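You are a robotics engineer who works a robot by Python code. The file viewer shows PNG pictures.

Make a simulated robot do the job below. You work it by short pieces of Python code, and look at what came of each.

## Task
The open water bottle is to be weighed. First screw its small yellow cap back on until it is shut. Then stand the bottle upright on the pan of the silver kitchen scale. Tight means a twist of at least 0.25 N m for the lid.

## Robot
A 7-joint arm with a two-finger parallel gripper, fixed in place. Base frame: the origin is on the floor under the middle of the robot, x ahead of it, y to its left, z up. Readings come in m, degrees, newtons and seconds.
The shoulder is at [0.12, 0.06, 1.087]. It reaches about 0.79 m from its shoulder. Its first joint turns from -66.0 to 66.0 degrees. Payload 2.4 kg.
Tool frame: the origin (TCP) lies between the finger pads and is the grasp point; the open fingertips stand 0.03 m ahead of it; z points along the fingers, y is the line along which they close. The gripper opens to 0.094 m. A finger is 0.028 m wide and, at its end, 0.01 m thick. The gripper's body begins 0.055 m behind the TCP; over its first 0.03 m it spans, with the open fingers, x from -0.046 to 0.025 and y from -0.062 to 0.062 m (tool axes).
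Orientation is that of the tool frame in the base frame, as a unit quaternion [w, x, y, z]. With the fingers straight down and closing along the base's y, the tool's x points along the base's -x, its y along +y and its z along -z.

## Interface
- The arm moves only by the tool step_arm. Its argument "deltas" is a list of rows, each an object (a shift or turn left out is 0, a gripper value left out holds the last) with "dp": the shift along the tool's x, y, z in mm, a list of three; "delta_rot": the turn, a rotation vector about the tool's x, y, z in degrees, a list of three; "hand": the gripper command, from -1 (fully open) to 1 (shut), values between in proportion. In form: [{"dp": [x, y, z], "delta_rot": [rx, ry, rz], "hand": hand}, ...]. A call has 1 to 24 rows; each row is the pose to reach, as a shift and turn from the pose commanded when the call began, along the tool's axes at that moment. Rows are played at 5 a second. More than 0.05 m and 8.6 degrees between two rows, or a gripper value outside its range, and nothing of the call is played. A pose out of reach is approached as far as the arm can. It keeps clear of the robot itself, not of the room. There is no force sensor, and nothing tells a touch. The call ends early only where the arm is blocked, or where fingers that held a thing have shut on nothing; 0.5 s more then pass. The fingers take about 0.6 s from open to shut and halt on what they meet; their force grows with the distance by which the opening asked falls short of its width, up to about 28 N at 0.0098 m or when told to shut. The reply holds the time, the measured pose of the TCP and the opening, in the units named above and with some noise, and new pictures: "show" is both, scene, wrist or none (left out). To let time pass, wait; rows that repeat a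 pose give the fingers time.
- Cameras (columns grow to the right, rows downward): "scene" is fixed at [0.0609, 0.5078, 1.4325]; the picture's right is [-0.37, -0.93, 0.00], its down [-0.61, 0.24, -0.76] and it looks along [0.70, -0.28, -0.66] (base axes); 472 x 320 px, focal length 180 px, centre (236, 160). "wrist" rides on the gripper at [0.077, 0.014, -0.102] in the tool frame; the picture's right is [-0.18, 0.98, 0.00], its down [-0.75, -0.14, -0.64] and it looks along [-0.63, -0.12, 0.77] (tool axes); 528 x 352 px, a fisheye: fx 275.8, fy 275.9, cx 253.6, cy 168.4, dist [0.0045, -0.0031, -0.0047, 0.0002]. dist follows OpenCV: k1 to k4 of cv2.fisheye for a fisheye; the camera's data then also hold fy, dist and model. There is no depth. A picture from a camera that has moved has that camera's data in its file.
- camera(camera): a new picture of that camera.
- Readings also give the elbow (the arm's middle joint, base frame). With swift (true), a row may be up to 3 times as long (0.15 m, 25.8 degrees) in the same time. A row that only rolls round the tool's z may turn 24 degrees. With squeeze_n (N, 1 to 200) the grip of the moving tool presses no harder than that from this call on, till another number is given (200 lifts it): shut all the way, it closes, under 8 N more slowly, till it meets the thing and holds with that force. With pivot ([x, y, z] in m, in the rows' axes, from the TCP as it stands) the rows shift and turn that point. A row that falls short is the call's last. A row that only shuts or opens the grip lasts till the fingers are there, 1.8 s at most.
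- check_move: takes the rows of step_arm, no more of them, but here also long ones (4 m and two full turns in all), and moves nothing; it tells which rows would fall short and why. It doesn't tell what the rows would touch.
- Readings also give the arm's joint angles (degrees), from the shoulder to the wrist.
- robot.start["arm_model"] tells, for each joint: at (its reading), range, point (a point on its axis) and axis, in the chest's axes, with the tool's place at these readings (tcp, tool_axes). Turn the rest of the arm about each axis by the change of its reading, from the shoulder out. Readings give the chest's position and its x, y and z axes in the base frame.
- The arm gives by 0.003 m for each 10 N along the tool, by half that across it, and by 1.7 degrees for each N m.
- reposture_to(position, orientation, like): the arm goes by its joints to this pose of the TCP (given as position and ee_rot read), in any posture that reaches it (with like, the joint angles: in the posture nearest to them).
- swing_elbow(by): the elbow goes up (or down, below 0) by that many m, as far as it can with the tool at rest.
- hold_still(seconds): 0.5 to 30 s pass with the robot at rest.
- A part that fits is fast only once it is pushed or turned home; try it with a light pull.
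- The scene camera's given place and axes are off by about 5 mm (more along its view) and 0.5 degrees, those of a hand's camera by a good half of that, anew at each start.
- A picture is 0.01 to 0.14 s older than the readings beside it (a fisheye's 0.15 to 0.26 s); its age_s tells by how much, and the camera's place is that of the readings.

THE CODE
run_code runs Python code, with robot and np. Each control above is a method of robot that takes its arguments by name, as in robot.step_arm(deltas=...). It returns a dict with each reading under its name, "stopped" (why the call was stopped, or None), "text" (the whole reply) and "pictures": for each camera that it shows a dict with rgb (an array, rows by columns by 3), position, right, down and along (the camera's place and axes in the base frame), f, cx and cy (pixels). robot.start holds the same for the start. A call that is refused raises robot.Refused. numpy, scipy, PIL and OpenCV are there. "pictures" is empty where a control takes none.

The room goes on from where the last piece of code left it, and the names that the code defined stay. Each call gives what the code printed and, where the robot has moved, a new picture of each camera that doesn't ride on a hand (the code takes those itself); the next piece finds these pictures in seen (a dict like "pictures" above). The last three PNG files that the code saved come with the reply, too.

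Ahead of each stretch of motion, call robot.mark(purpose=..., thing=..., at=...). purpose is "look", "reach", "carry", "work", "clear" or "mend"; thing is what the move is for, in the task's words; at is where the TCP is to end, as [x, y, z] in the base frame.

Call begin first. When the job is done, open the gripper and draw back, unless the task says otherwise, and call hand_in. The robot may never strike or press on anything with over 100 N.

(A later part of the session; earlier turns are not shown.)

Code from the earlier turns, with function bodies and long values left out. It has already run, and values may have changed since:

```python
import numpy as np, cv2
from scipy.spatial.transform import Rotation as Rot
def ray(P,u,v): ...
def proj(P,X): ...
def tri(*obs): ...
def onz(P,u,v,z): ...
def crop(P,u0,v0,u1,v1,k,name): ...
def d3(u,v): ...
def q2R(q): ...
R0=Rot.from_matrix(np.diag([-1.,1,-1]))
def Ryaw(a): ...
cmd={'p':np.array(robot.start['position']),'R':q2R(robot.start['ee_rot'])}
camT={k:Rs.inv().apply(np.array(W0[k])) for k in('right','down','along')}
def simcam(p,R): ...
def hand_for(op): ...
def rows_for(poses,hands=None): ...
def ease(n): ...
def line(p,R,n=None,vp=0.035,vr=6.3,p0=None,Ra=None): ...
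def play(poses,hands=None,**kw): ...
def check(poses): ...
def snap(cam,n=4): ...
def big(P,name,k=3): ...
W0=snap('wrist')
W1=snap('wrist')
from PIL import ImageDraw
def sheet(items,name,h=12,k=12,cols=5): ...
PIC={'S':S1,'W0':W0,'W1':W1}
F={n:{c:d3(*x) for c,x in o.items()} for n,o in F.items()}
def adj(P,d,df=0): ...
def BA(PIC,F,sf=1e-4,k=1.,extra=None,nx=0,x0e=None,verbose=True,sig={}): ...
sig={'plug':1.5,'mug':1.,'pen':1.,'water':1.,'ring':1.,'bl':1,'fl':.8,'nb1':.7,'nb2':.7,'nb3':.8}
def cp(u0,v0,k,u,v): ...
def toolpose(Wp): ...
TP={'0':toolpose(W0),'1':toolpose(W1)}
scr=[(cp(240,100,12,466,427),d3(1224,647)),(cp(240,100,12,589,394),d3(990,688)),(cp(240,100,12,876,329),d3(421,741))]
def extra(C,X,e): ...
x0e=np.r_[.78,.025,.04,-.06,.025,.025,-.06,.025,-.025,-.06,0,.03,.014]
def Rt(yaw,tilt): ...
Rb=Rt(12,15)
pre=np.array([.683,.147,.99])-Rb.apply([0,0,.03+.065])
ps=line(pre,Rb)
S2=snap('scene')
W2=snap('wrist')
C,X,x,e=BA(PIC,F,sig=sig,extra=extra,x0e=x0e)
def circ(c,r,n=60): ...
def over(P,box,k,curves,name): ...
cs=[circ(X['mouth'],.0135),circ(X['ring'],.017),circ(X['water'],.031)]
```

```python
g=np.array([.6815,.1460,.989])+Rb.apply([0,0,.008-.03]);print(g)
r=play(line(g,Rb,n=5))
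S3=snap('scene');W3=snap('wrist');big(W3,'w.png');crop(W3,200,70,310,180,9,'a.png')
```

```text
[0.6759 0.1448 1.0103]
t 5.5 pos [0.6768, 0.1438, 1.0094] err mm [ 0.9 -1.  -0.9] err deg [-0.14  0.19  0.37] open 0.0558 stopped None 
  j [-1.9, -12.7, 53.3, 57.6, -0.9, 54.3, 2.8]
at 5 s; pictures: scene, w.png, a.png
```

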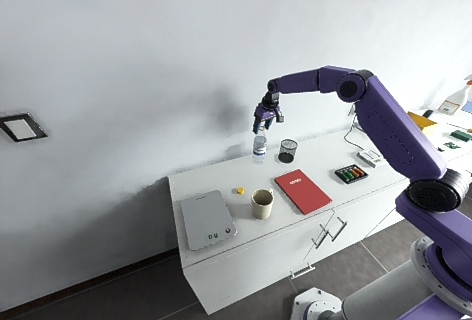

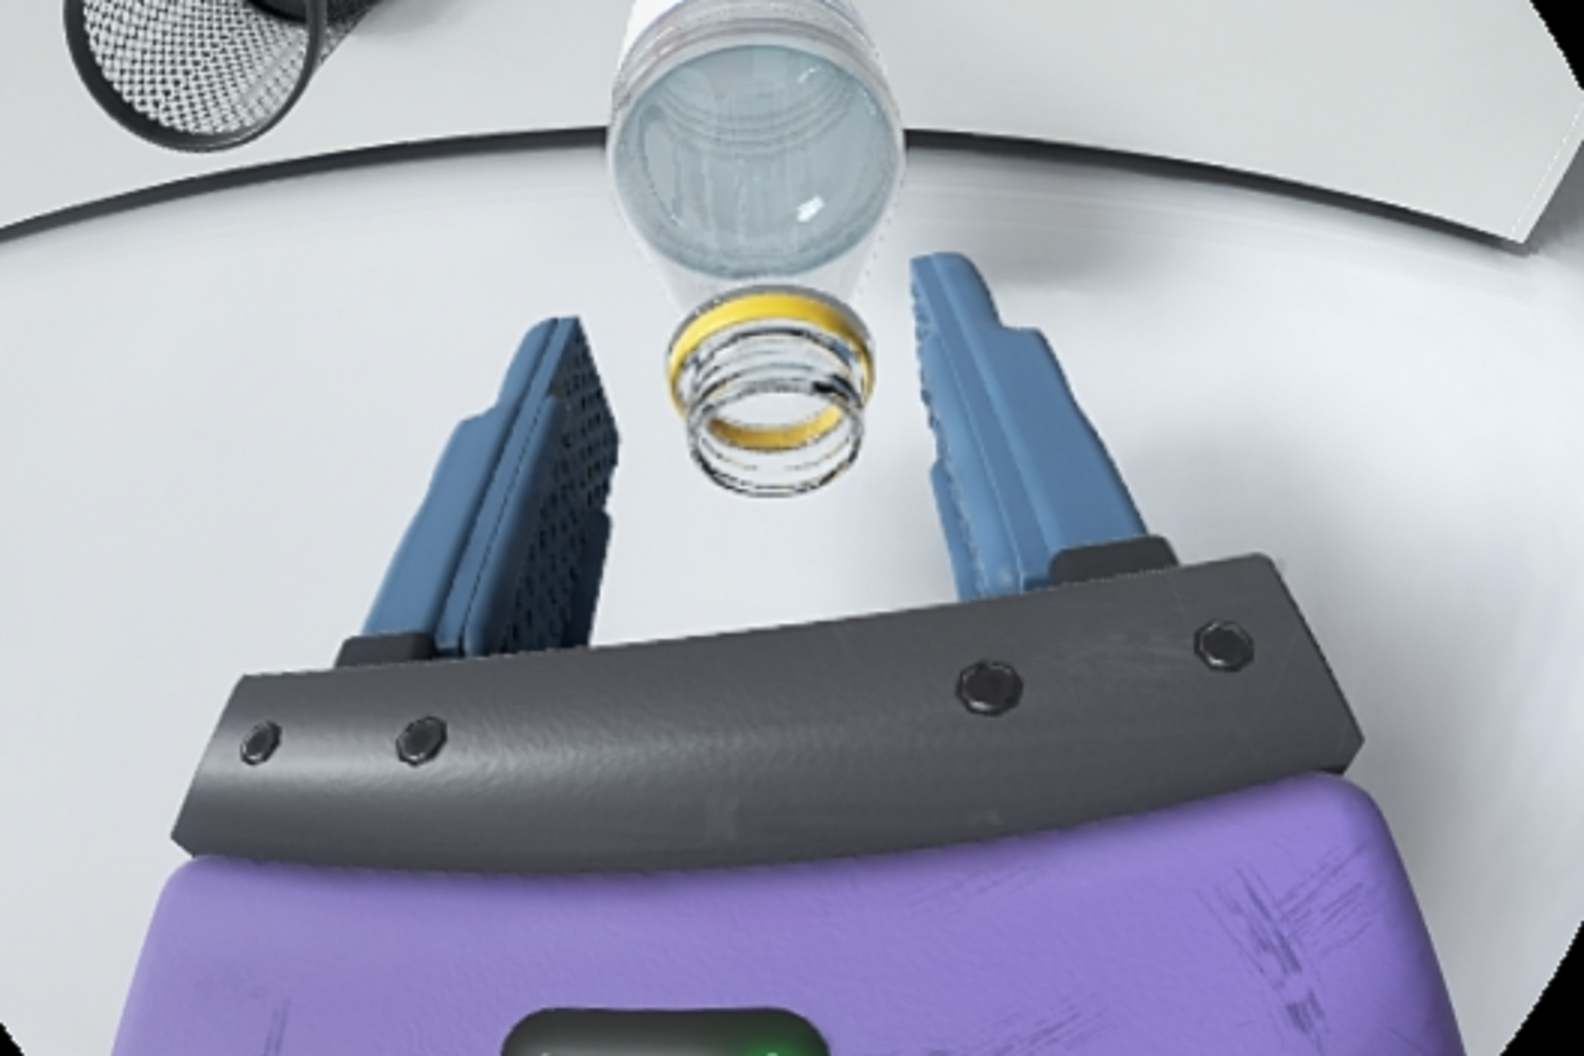

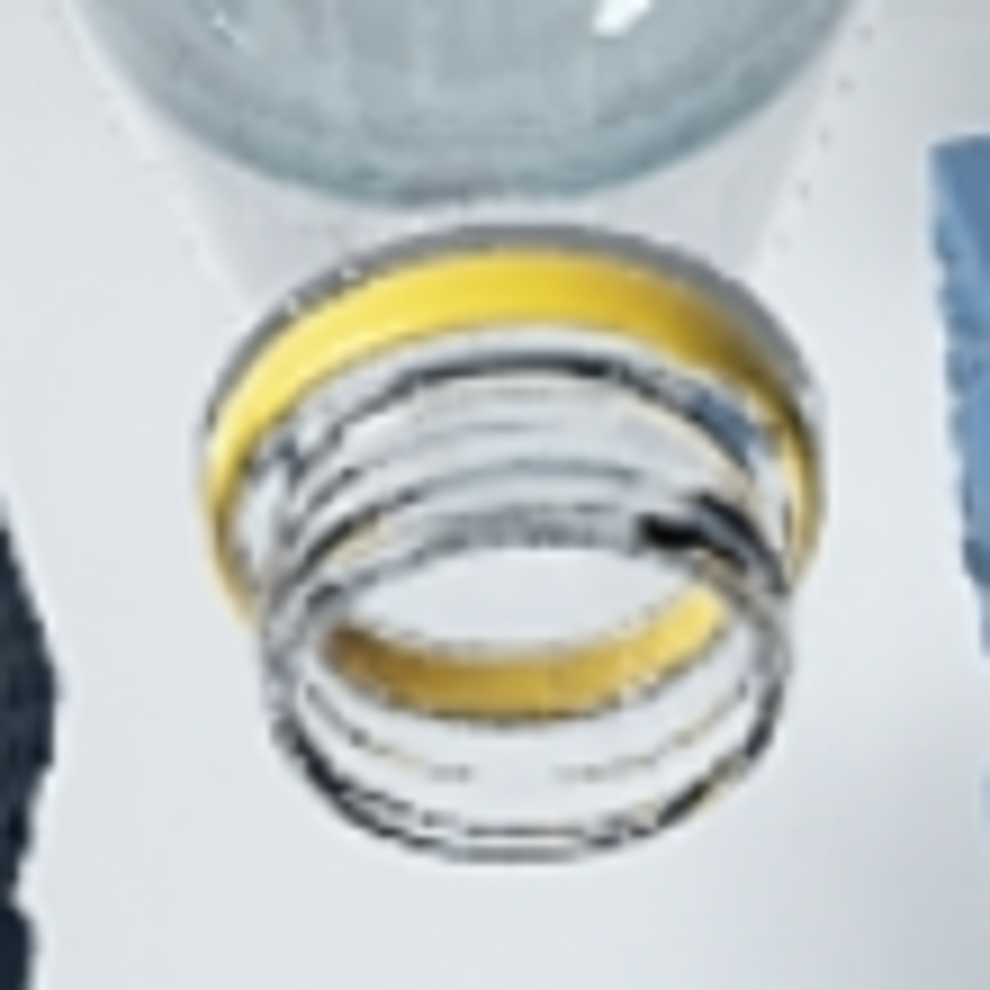

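```python
PIC['W3']=W3
F['mouth']['W3']=cp(200,70,9,527,682);F['mouth']['W2']=cp(205,0,10,474,838);F['ring']['W3']=cp(200,70,9,514,487);F['water']['W3']=d3(757,163);F['bl']['W3']=d3(1524,243)
F['water']['W2']=cp(205,0,10,440,330)
sig['water']=1.5
C,X,x,e=BA(PIC,F,sig=sig,extra=extra,x0e=x0e)
p,R=toolpose(W3)
for n in('mouth','ring'):print(n,R.inv().apply(X[n]-p))
cs=[circ(X['mouth'],.0135),circ(X['ring'],.017),circ(X['water'],.031)]
over(C['W3'],(195,10,315,180),7,cs,'a.png')
```

```text
cost 41.8510952446048 scene [-2.1663  0.7743 -4.8504] [-1.0024 -0.3687  0.0713] wrist [1.0442 2.0152 5.2106] [-0.345  -0.0893  0.4875] df [ 0. -0.]
cap [0.524  0.3114 0.8052] sd [1.8 1.3 3.9] {'S': [0.4, -0.1], 'W0': [0.7, 0.3], 'W1': [-0.1, -0.3]}
button [0.3631 0.4278 0.8123] sd [1.4 1.2 3.1] {'S': [-0.0, 0.1], 'W0': [-0.4, -0.1], 'W1': [0.1, 0.2]}
0 [0.3648 0.4931 0.8123] sd [1.5 1.4 3.1] {'S': [0.1, -0.1], 'W0': [-0.2, -0.3], 'W1': [0.0, 0.3]}
fl [0.3065 0.6028 0.7947] sd [1.9 2.3 4. ] {'S': [-0.3, 0.0], 'W0': [-0.5, -0.6], 'W1': [-0.2, 0.6]}
bl [0.7447 0.6068 0.7948] sd [3.1 3.7 3.9] {'S': [-0.1, -0.6], 'W1': [0.7, 2.4], 'W2': [-0.1, -2.4], 'W3': [-1.3, 0.0]}
nb1 [0.316  0.1246 0.8015] sd [2.2 3.2 5.6] {'S': [-0.2, 0.6], 'W0': [-0.1, 0.3]}
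nb2 [ 0.329  -0.0252  0.8015] sd [2.5 4.8 5.6] {'S': [0.5, 0.1], 'W0': [0.3, 0.1]}
nb3 [0.5312 0.1383 0.8013] sd [2.7 2.8 5.6] {'S': [-0.4, -0.8], 'W0': [1.6, 0.2], 'W1': [-0.6, -1.0]}
blue [ 0.4039 -0.3829  0.8637] sd [11.4 35.8 22.4] {'S': [0.0, -0.0], 'W0': [0.0, -0.0]}
plug [ 0.6573 -0.4319  0.9844] sd [105.5 173.   77.4] {'S': [0.3, 0.7], 'W0': [0.1, 0.4]}
mug [0.3973 0.277  0.891 ] sd [ 8.2  3.8 16.2] {'S': [0.3, 0.3], 'W0': [0.1, 0.2]}
pen [0.6412 0.0045 0.796 ] sd [3.8 4.6 4.9] {'S': [-1.0, 0.3], 'W1': [-0.3, -0.2]}
water [0.6793 0.1473 0.9263] sd [2.8 1.  4.2] {'S': [-0.4, 0.7], 'W1': [0.5, -1.9], 'W2': [0.2, 0.1], 'W3': [-0.4, 1.3]}
ring [0.6796 0.1471 0.9907] sd [2.7 0.9 3. ] {'S': [-0.2, 0.2], 'W1': [-0.2, -0.6], 'W2': [0.2, -0.4], 'W3': [0.2, 0.4]}
mouth [0.6809 0.1469 1.0033] sd [2.4 0.8 2.5] {'W1': [-0.3, -0.4], 'W2': [0.5, 0.3], 'S': [-0.4, 0.1], 'W3': [-0.2, -0.1]}
e [ 0.793   0.024   0.0395 -0.0635  0.024   0.0217 -0.0634  0.0242 -0.022
 -0.0632  0.0011  0.0305  0.0133] [0.0039 0.0012 0.0007 0.0017 0.0013 0.0005 0.0017 0.0013 0.001  0.0017
 0.0005 0.001  0.0003]
mouth [-0.0024  0.0019  0.008 ]
ring [0.0019 0.0023 0.02  ]
at 5 s; pictures: a.png
```

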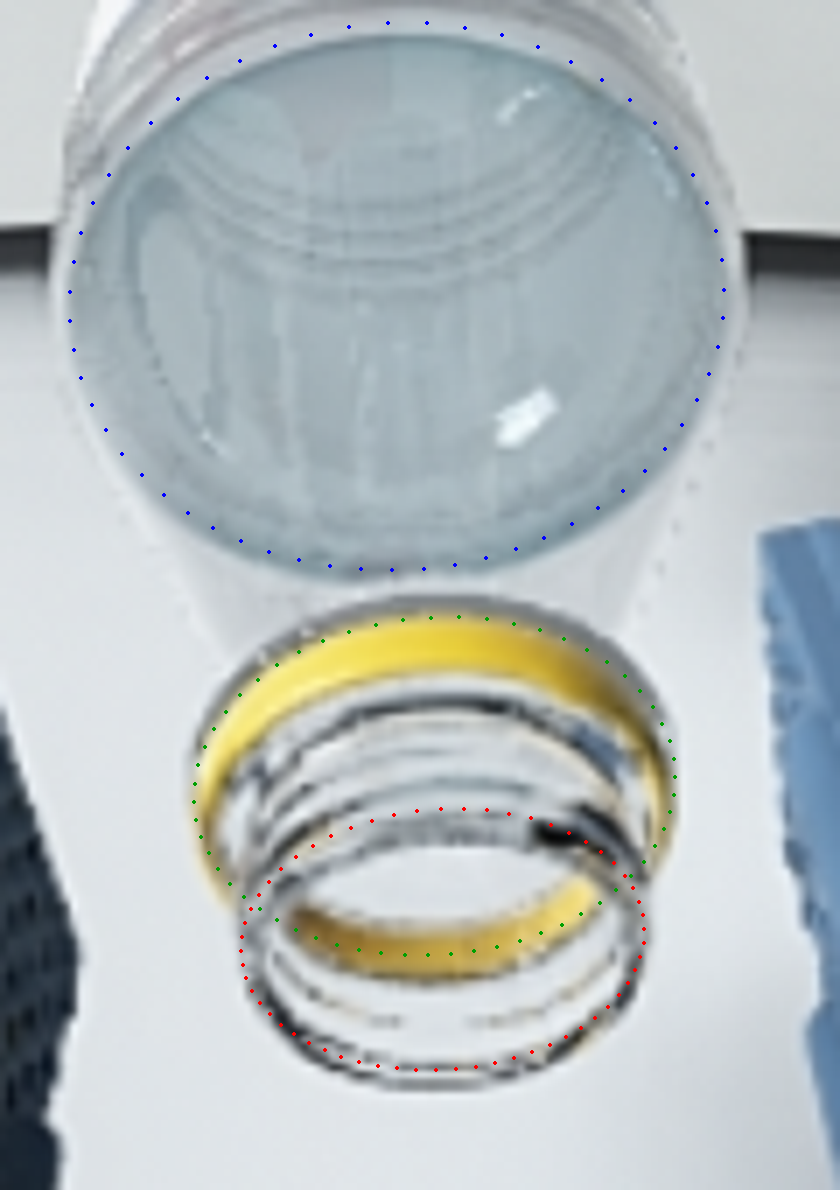

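```python
g2=g+Rb.apply([0.001,.002,0])
r=play([(g2,Rb)]*3,[hand_for(.044),hand_for(.034),1])
W4=snap('wrist');big(W4,'w.png')
```

```text
t 6.8 pos [0.6753, 0.1456, 1.0105] err mm [ 0.7 -1.   0.5] err deg [-0.3   0.18 -0.22] open 0.0299 stopped None 
  j [-2.1, -12.8, 52.9, 58.3, -1.2, 54.0, 3.7]
at 7 s; pictures: scene, w.png
```

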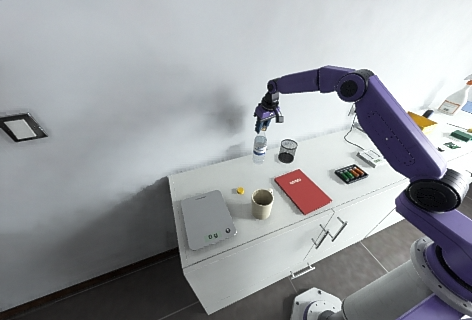

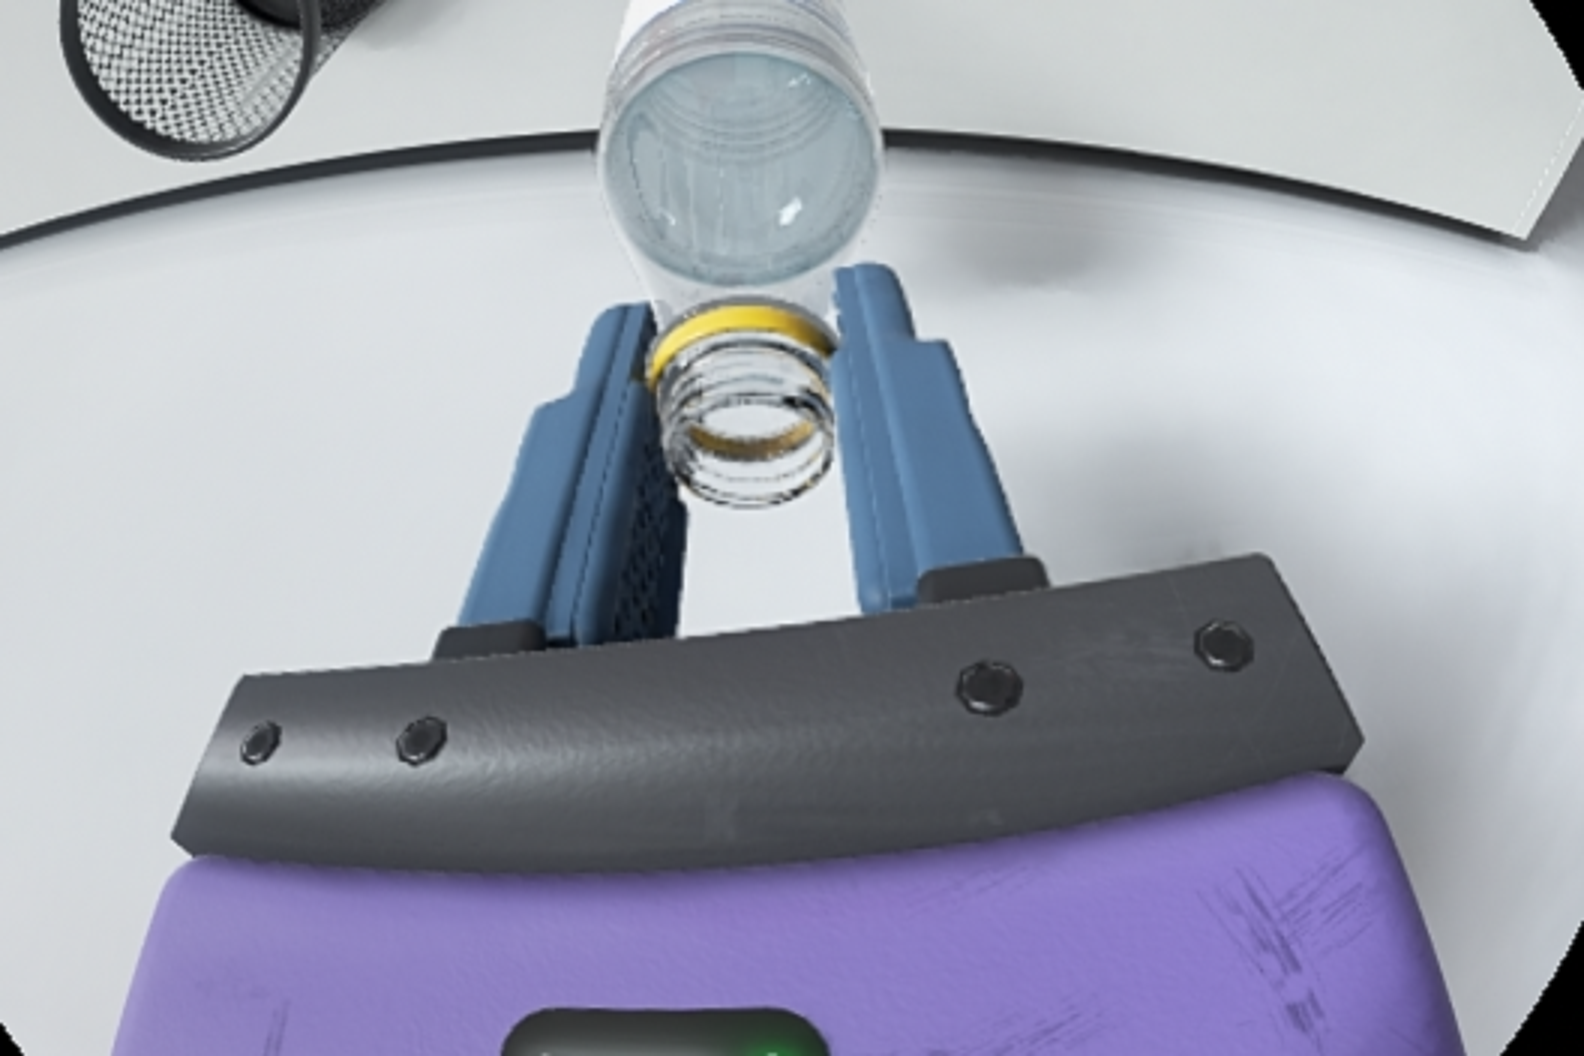

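```python
d=np.array([.605-.680,.200-.147,0]);g3=g2+d
robot.mark(purpose='carry',thing='open water bottle (to a spot within reach for capping)',at=g3.tolist())
n=14;t=np.arange(1,n+1)/n
sm=lambda t:(lambda u:u*u*(3-2*u))(np.clip(t,0,1))
ps=[(g2+d*sm((a-.14)/.7)+[0,0,.018*(sm(a/.3)-sm((a-.62)/.38))-.0005*a],Rb) for a in t]
r=play(ps)
W5=snap('wrist');big(W5,'w.png');S5=snap('scene');crop(S5,210,100,310,200,10,'s.png')
```

```text
t 9.9 pos [0.5999, 0.1981, 1.0114] err mm [ 0.3 -1.5  1.9] err deg [ 0.04  0.1  -0.06] open 0.0295 stopped None 
  j [-4.6, -18.4, 40.9, 81.1, -4.1, 43.5, 13.9]
at 10 s; pictures: scene, w.png, s.png
```

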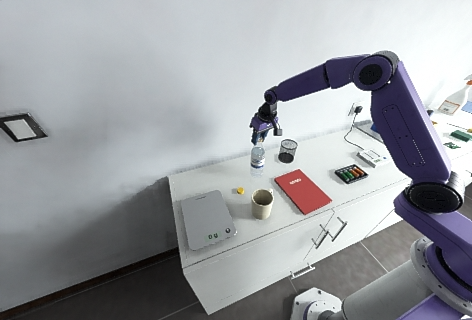

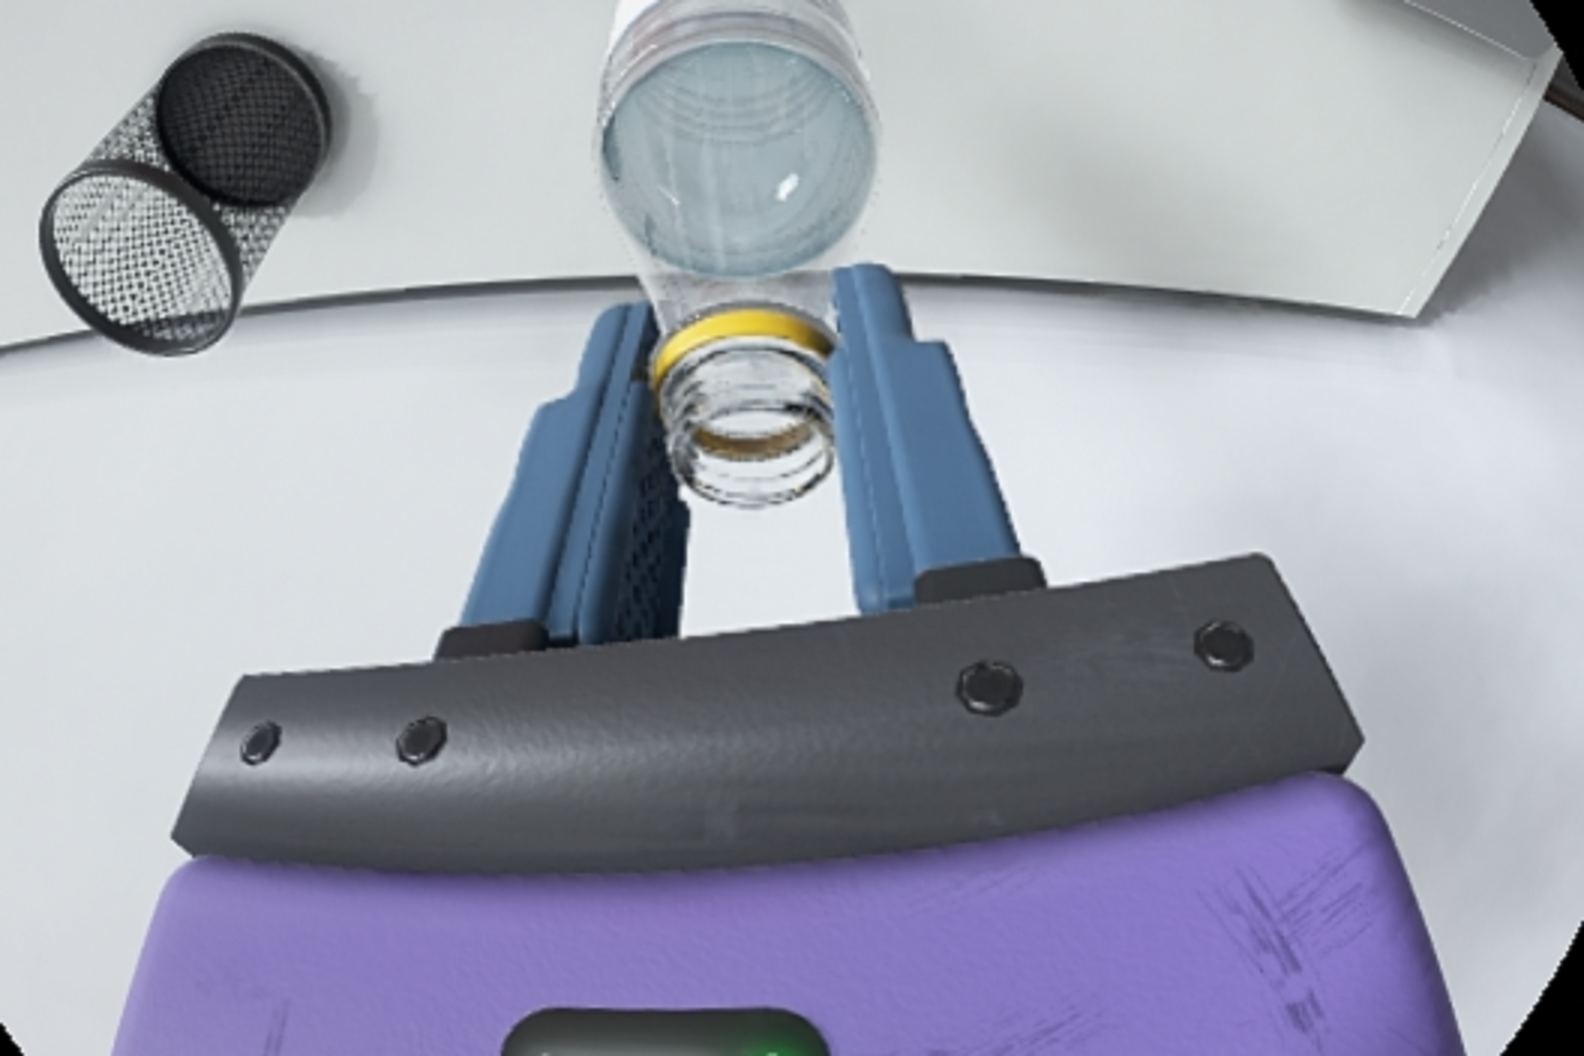

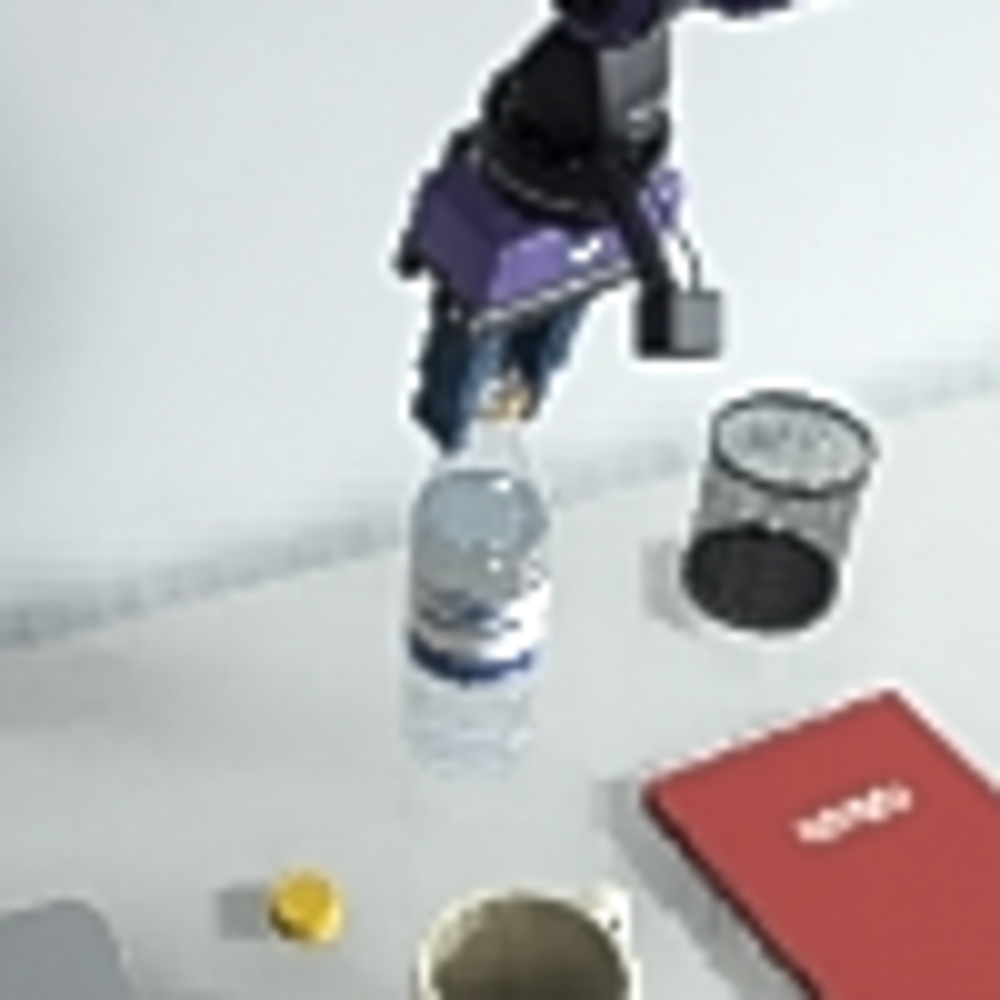

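```python
u=np.array([np.cos(np.radians(12)),np.sin(np.radians(12)),0]);g4=g3-.008*u
robot.mark(purpose='carry',thing='open water bottle (stand it flat and let go)',at=g4.tolist())
ps=line(g4,Rb,n=3)+[(g4,Rb)]*2
r=play(ps,[None,None,None,hand_for(.036),hand_for(.056)])
W6=snap('wrist');big(W6,'w.png');S6=snap('scene');crop(S6,210,100,310,200,10,'s.png')
```

```text
t 11.6 pos [0.5918, 0.1972, 1.0095] err mm [ 0.1 -0.7 -0.5] err deg [-0.2   0.07  0.02] open 0.0564 stopped None 
  j [-4.4, -18.9, 39.7, 83.5, -4.5, 42.2, 14.1]
at 12 s; pictures: scene, w.png, s.png
```

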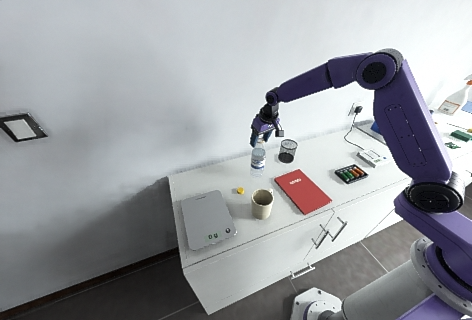

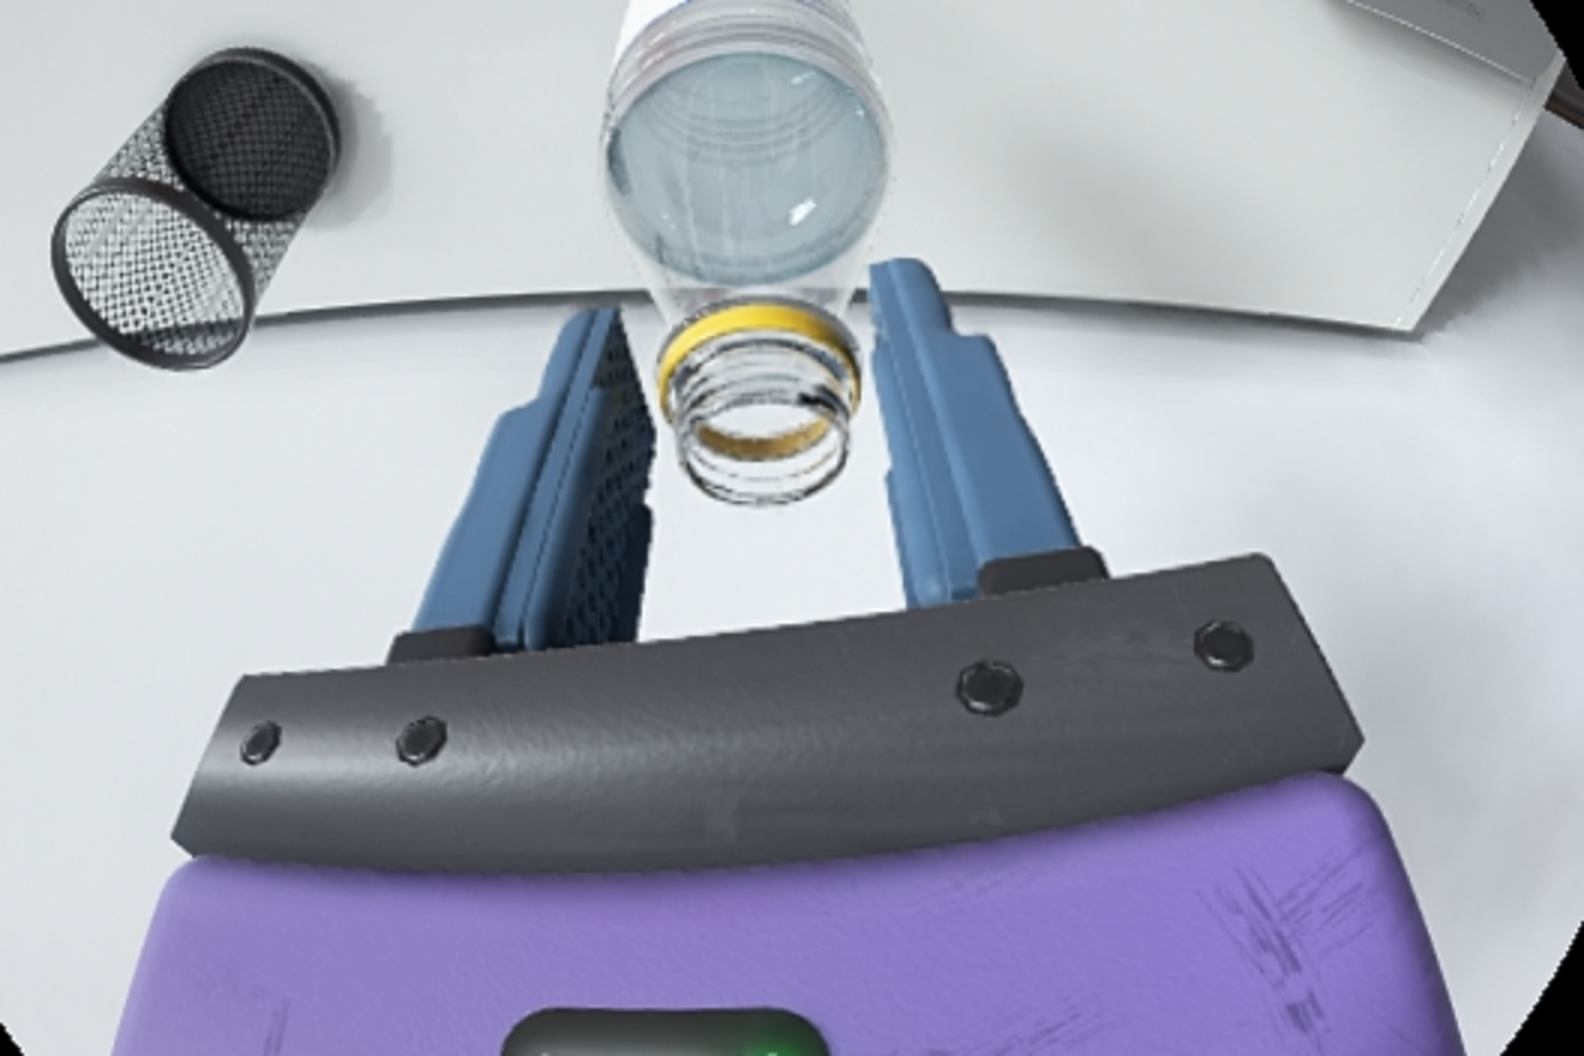

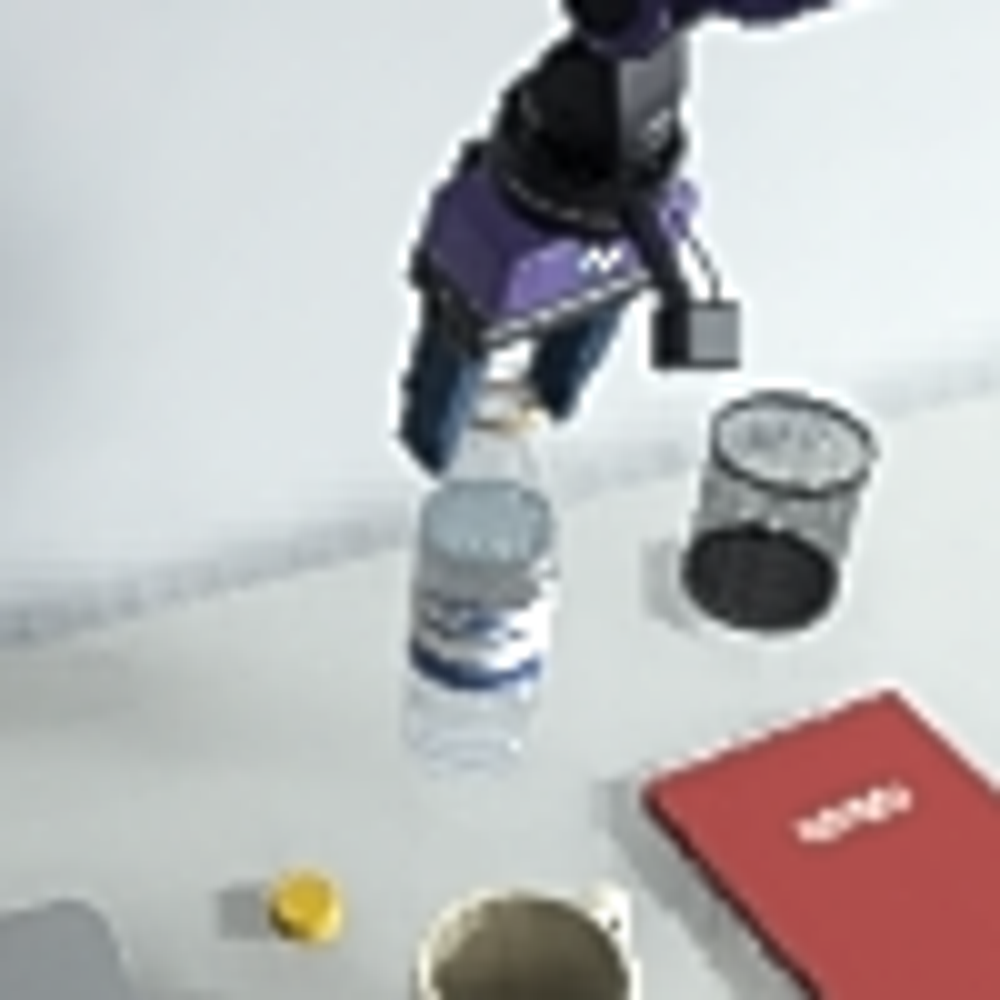

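```python
import time
W6=snap('wrist');big(W6,'w6.png',2)
from scipy.interpolate import PchipInterpolator
def spline(wps,ts,n):
    f=PchipInterpolator(ts,np.array(wps));return f(np.arange(1,n+1)/n)
Rc=Ryaw(70);p0=cmd['p'].copy()
n=16
P=spline([p0,p0+[-.012,-.002,.04],[.555,.245,1.06],[.528,.305,1.02],[.524,.312,.95],[.524,.312,.915]],[0,.2,.42,.66,.86,1],n)
rv=(Rb.inv()*Rc).as_rotvec()
ps=[(P[i],Rb*Rot.from_rotvec(rv*np.clip(((i+1)/n-.15)/.6,0,1))) for i in range(n)]
check(ps)
robot.mark(purpose='reach',thing='small yellow cap',at=[.524,.311,.826])
r=play(ps)
W7=snap('wrist');big(W7,'w.png');S7=snap('scene');crop(S7,200,110,300,210,10,'s.png')
```

```text
every row is in reach
t 15.2 pos [0.5246, 0.3101, 0.9146] err mm [ 0.6 -1.9 -0.4] err deg [-0.07  0.09  0.21] open 0.0564 stopped None 
  j [-10.0, -26.1, 57.0, 70.9, -0.1, 52.2, -33.9]
at 15 s; pictures: scene, w6.png, w.png, s.png
```

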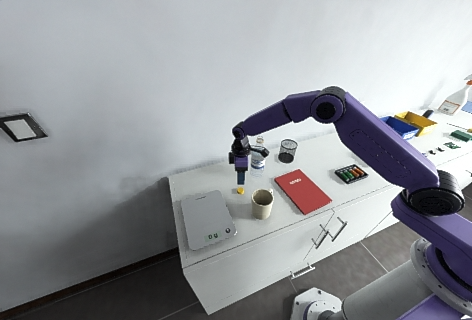

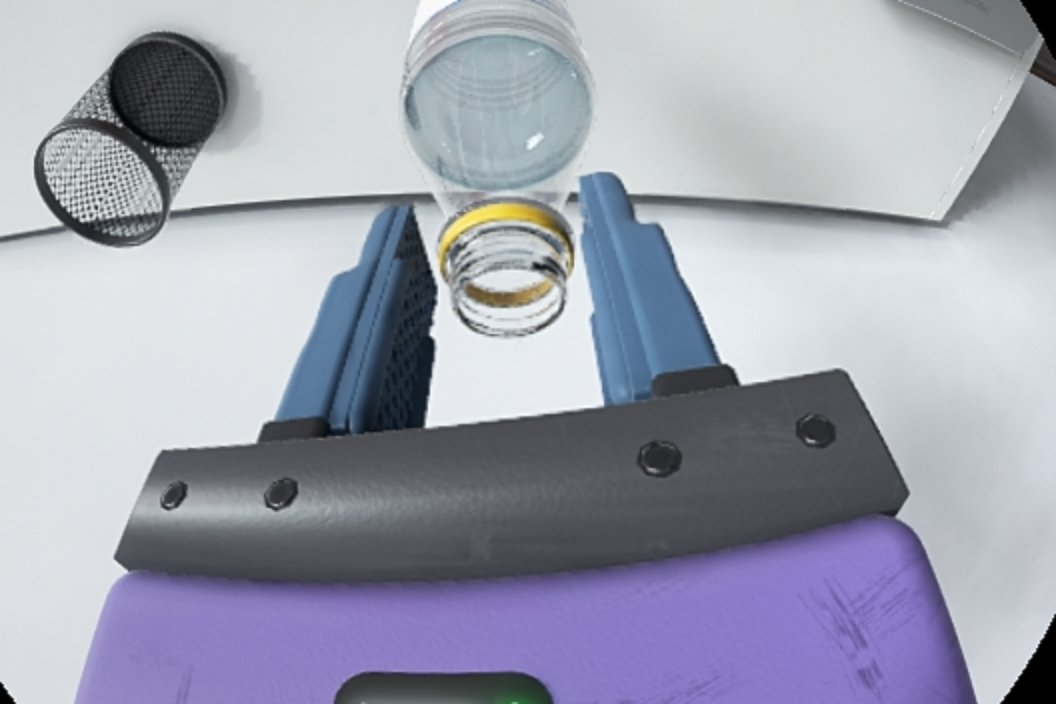

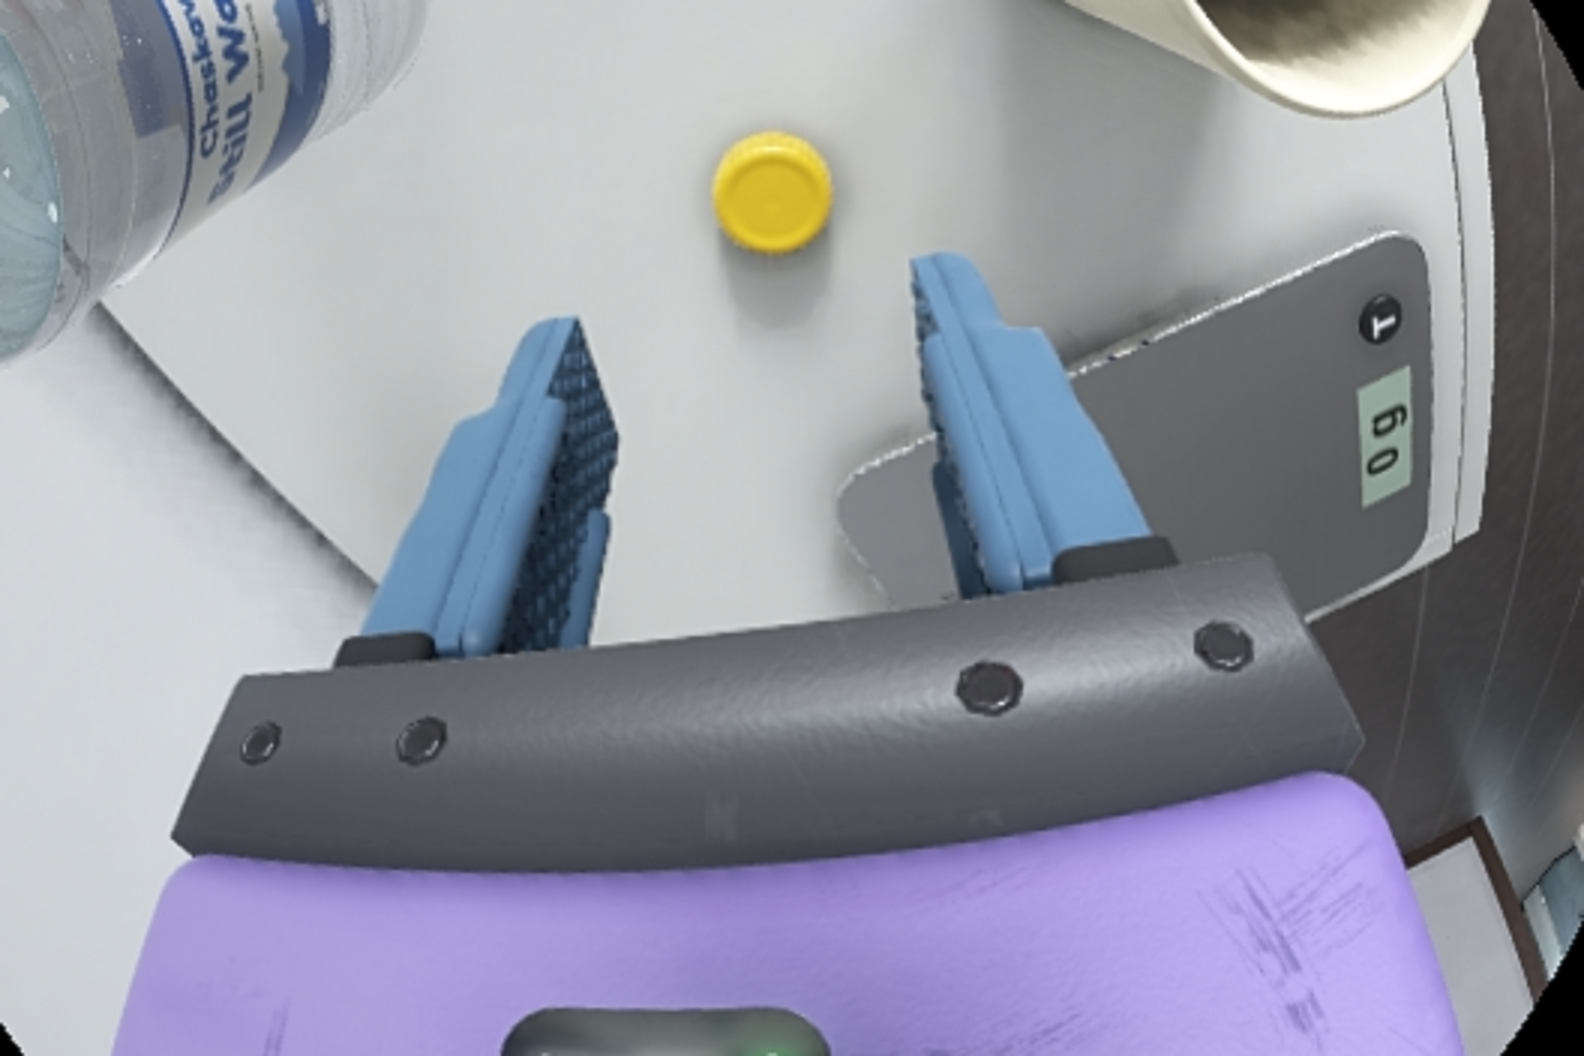

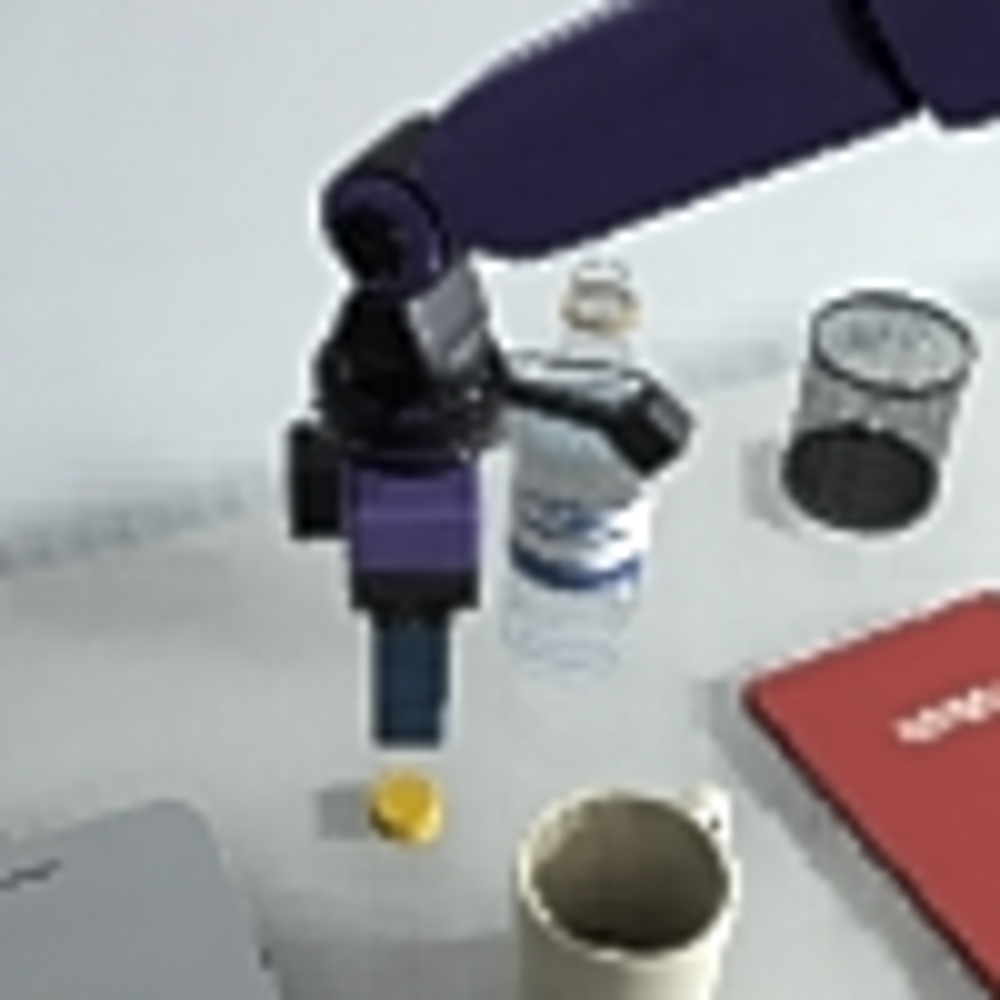

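```python
PIC['W7']=W7;PIC['W6']=W6;PIC['W5']=W5
F['cap']['W7']=d3(772.5,202);F['button']['W7']=d3(1381,320);F['0']['W7']=d3(1382,462);F['fl']['W7']=d3(1452,549)
F['pen']['W6']=d3(250,137);F['bl']['W6']=d3(1411,332);F['pen']['W5']=d3(241,123);F['bl']['W5']=d3(1416,319)
sig['pen']=1.5
C,X,x,e=BA(PIC,F,sig=sig,extra=extra,x0e=x0e)
c=X['cap']
over(C['W7'],(228,35,288,95),16,[circ(c,.0115),circ(c,.0155),circ(c-[0,0,.015],.016)],'a.png')
it=[(n+' '+c_,PIC[c_],*x_) for n,o in F.items() for c_,x_ in o.items() if c_ in('W7',) or n=='bl']
sheet(it,'b.png')
```

```text
cost 49.90623041935628 scene [-2.859   0.2305 -5.2615] [-1.0491 -0.2425  0.0515] wrist [1.1101 2.2865 4.4018] [-0.2364 -0.1042  0.4193] df [ 0. -0.]
cap [0.5208 0.3107 0.8081] sd [1.  0.9 2.8] {'S': [0.6, -0.1], 'W0': [0.4, 0.2], 'W1': [0.1, -0.8], 'W7': [-0.2, 0.2]}
button [0.3613 0.4272 0.8147] sd [1.2 0.9 2. ] {'S': [0.0, 0.1], 'W0': [-0.4, -0.1], 'W1': [0.3, 0.1], 'W7': [-0.2, 0.0]}
0 [0.3636 0.4925 0.8141] sd [1.3 1.1 2. ] {'S': [0.1, -0.2], 'W0': [-0.1, -0.1], 'W1': [-0.0, 0.4], 'W7': [0.2, -0.1]}
fl [0.3057 0.6026 0.7952] sd [1.7 1.9 2.7] {'S': [-0.4, 0.1], 'W0': [-0.4, -0.4], 'W1': [-0.7, 0.8], 'W7': [0.5, -0.0]}
bl [0.7413 0.6059 0.7968] sd [2.6 3.6 3.2] {'S': [-0.2, -0.5], 'W1': [1.1, 2.6], 'W2': [0.6, -2.4], 'W3': [-0.5, 0.1], 'W6': [-0.5, 0.1], 'W5': [-1.3, -0.2]}
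nb1 [0.3146 0.1248 0.8033] sd [2.1 2.8 5.1] {'S': [-0.2, 0.6], 'W0': [-0.2, 0.2]}
nb2 [ 0.3276 -0.0249  0.8033] sd [2.4 4.3 5.1] {'S': [0.4, 0.1], 'W0': [0.2, 0.1]}
nb3 [0.5292 0.1384 0.8031] sd [2.4 2.4 5.1] {'S': [-0.5, -0.8], 'W0': [1.5, 0.2], 'W1': [-0.5, -1.0]}
blue [ 0.4062 -0.394   0.8581] sd [11.6 36.6 22.8] {'S': [-0.0, 0.0], 'W0': [-0.0, 0.0]}
plug [ 0.6709 -0.4563  0.9746] sd [111.9 183.8  82.2] {'S': [0.3, 0.6], 'W0': [0.1, 0.4]}
mug [0.3958 0.277  0.8929] sd [ 8.1  3.7 16. ] {'S': [0.3, 0.2], 'W0': [0.1, 0.1]}
pen [0.6355 0.0007 0.7982] sd [2.8 3.3 4.2] {'S': [-0.0, 0.4], 'W1': [-1.8, -2.5], 'W6': [0.7, -0.2], 'W5': [1.0, 1.0]}
water [0.678  0.1472 0.927 ] sd [2.7 1.  4.1] {'S': [-0.5, 0.7], 'W1': [0.5, -1.6], 'W2': [0.2, 0.1], 'W3': [-0.4, 1.1]}
ring [0.6783 0.147  0.9915] sd [2.6 0.8 2.9] {'S': [-0.3, 0.2], 'W1': [-0.3, -0.4], 'W2': [0.1, -0.4], 'W3': [0.1, 0.3]}
mouth [0.6795 0.1469 1.0041] sd [2.3 0.8 2.4] {'W1': [-0.3, -0.2], 'W2': [0.4, 0.2], 'S': [-0.5, 0.1], 'W3': [-0.2, -0.1]}
e [ 0.7949  0.0241  0.0397 -0.0641  0.0241  0.0219 -0.064   0.0243 -0.0219
 -0.0639  0.0013  0.0304  0.0134] [0.003  0.0012 0.0007 0.0016 0.0012 0.0005 0.0016 0.0013 0.001  0.0017
 0.0005 0.001  0.0003]
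at 15 s; pictures: a.png, b.png
```

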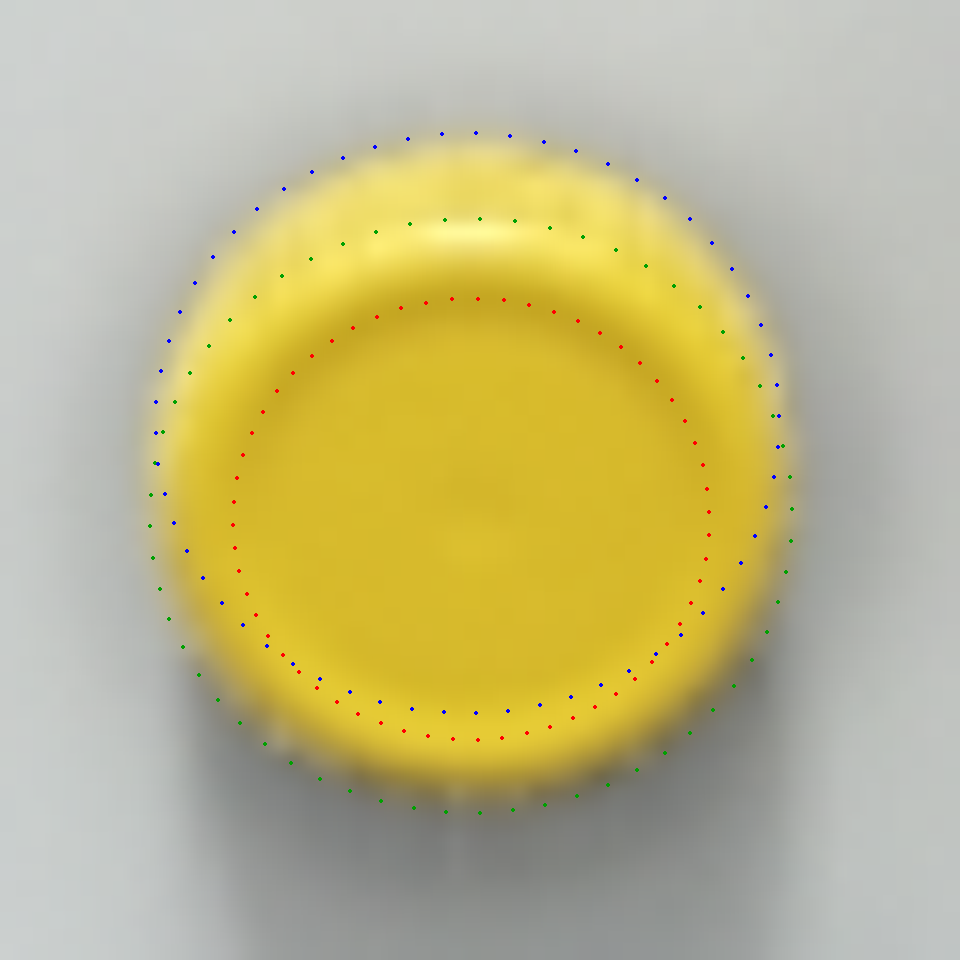

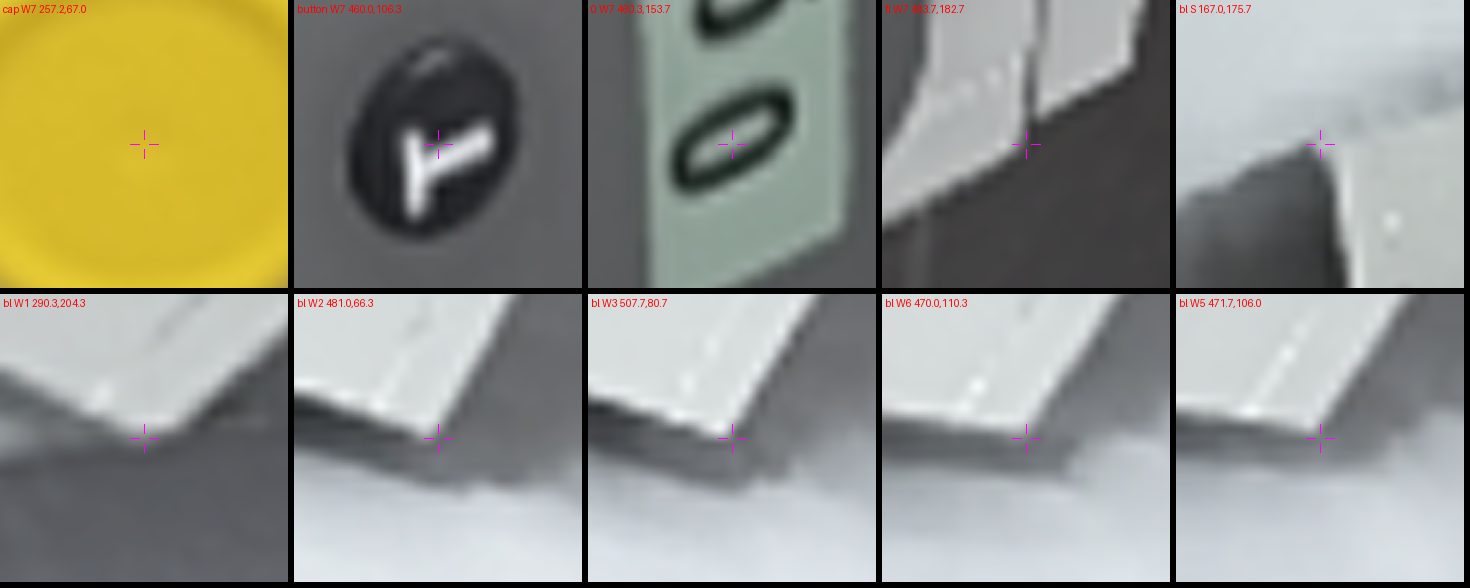

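```python
F['bl']['W1']=(290.8,205.6);F['button']['W7']=(459.6,105.9)
r=play(line((.5205,.3122,.838),Rc,n=5))
time.sleep(.3)
W8=snap('wrist');big(W8,'w.png');crop(W8,205,65,295,155,10,'a.png')
```

```text
t 16.6 pos [0.5192, 0.3109, 0.839] err mm [-1.3 -1.3  1. ] err deg [-0.07  0.09  0.21] open 0.0564 stopped None 
  j [-8.3, -28.7, 67.0, 68.6, -0.1, 44.5, -33.1]
at 17 s; pictures: scene, w.png, a.png
```

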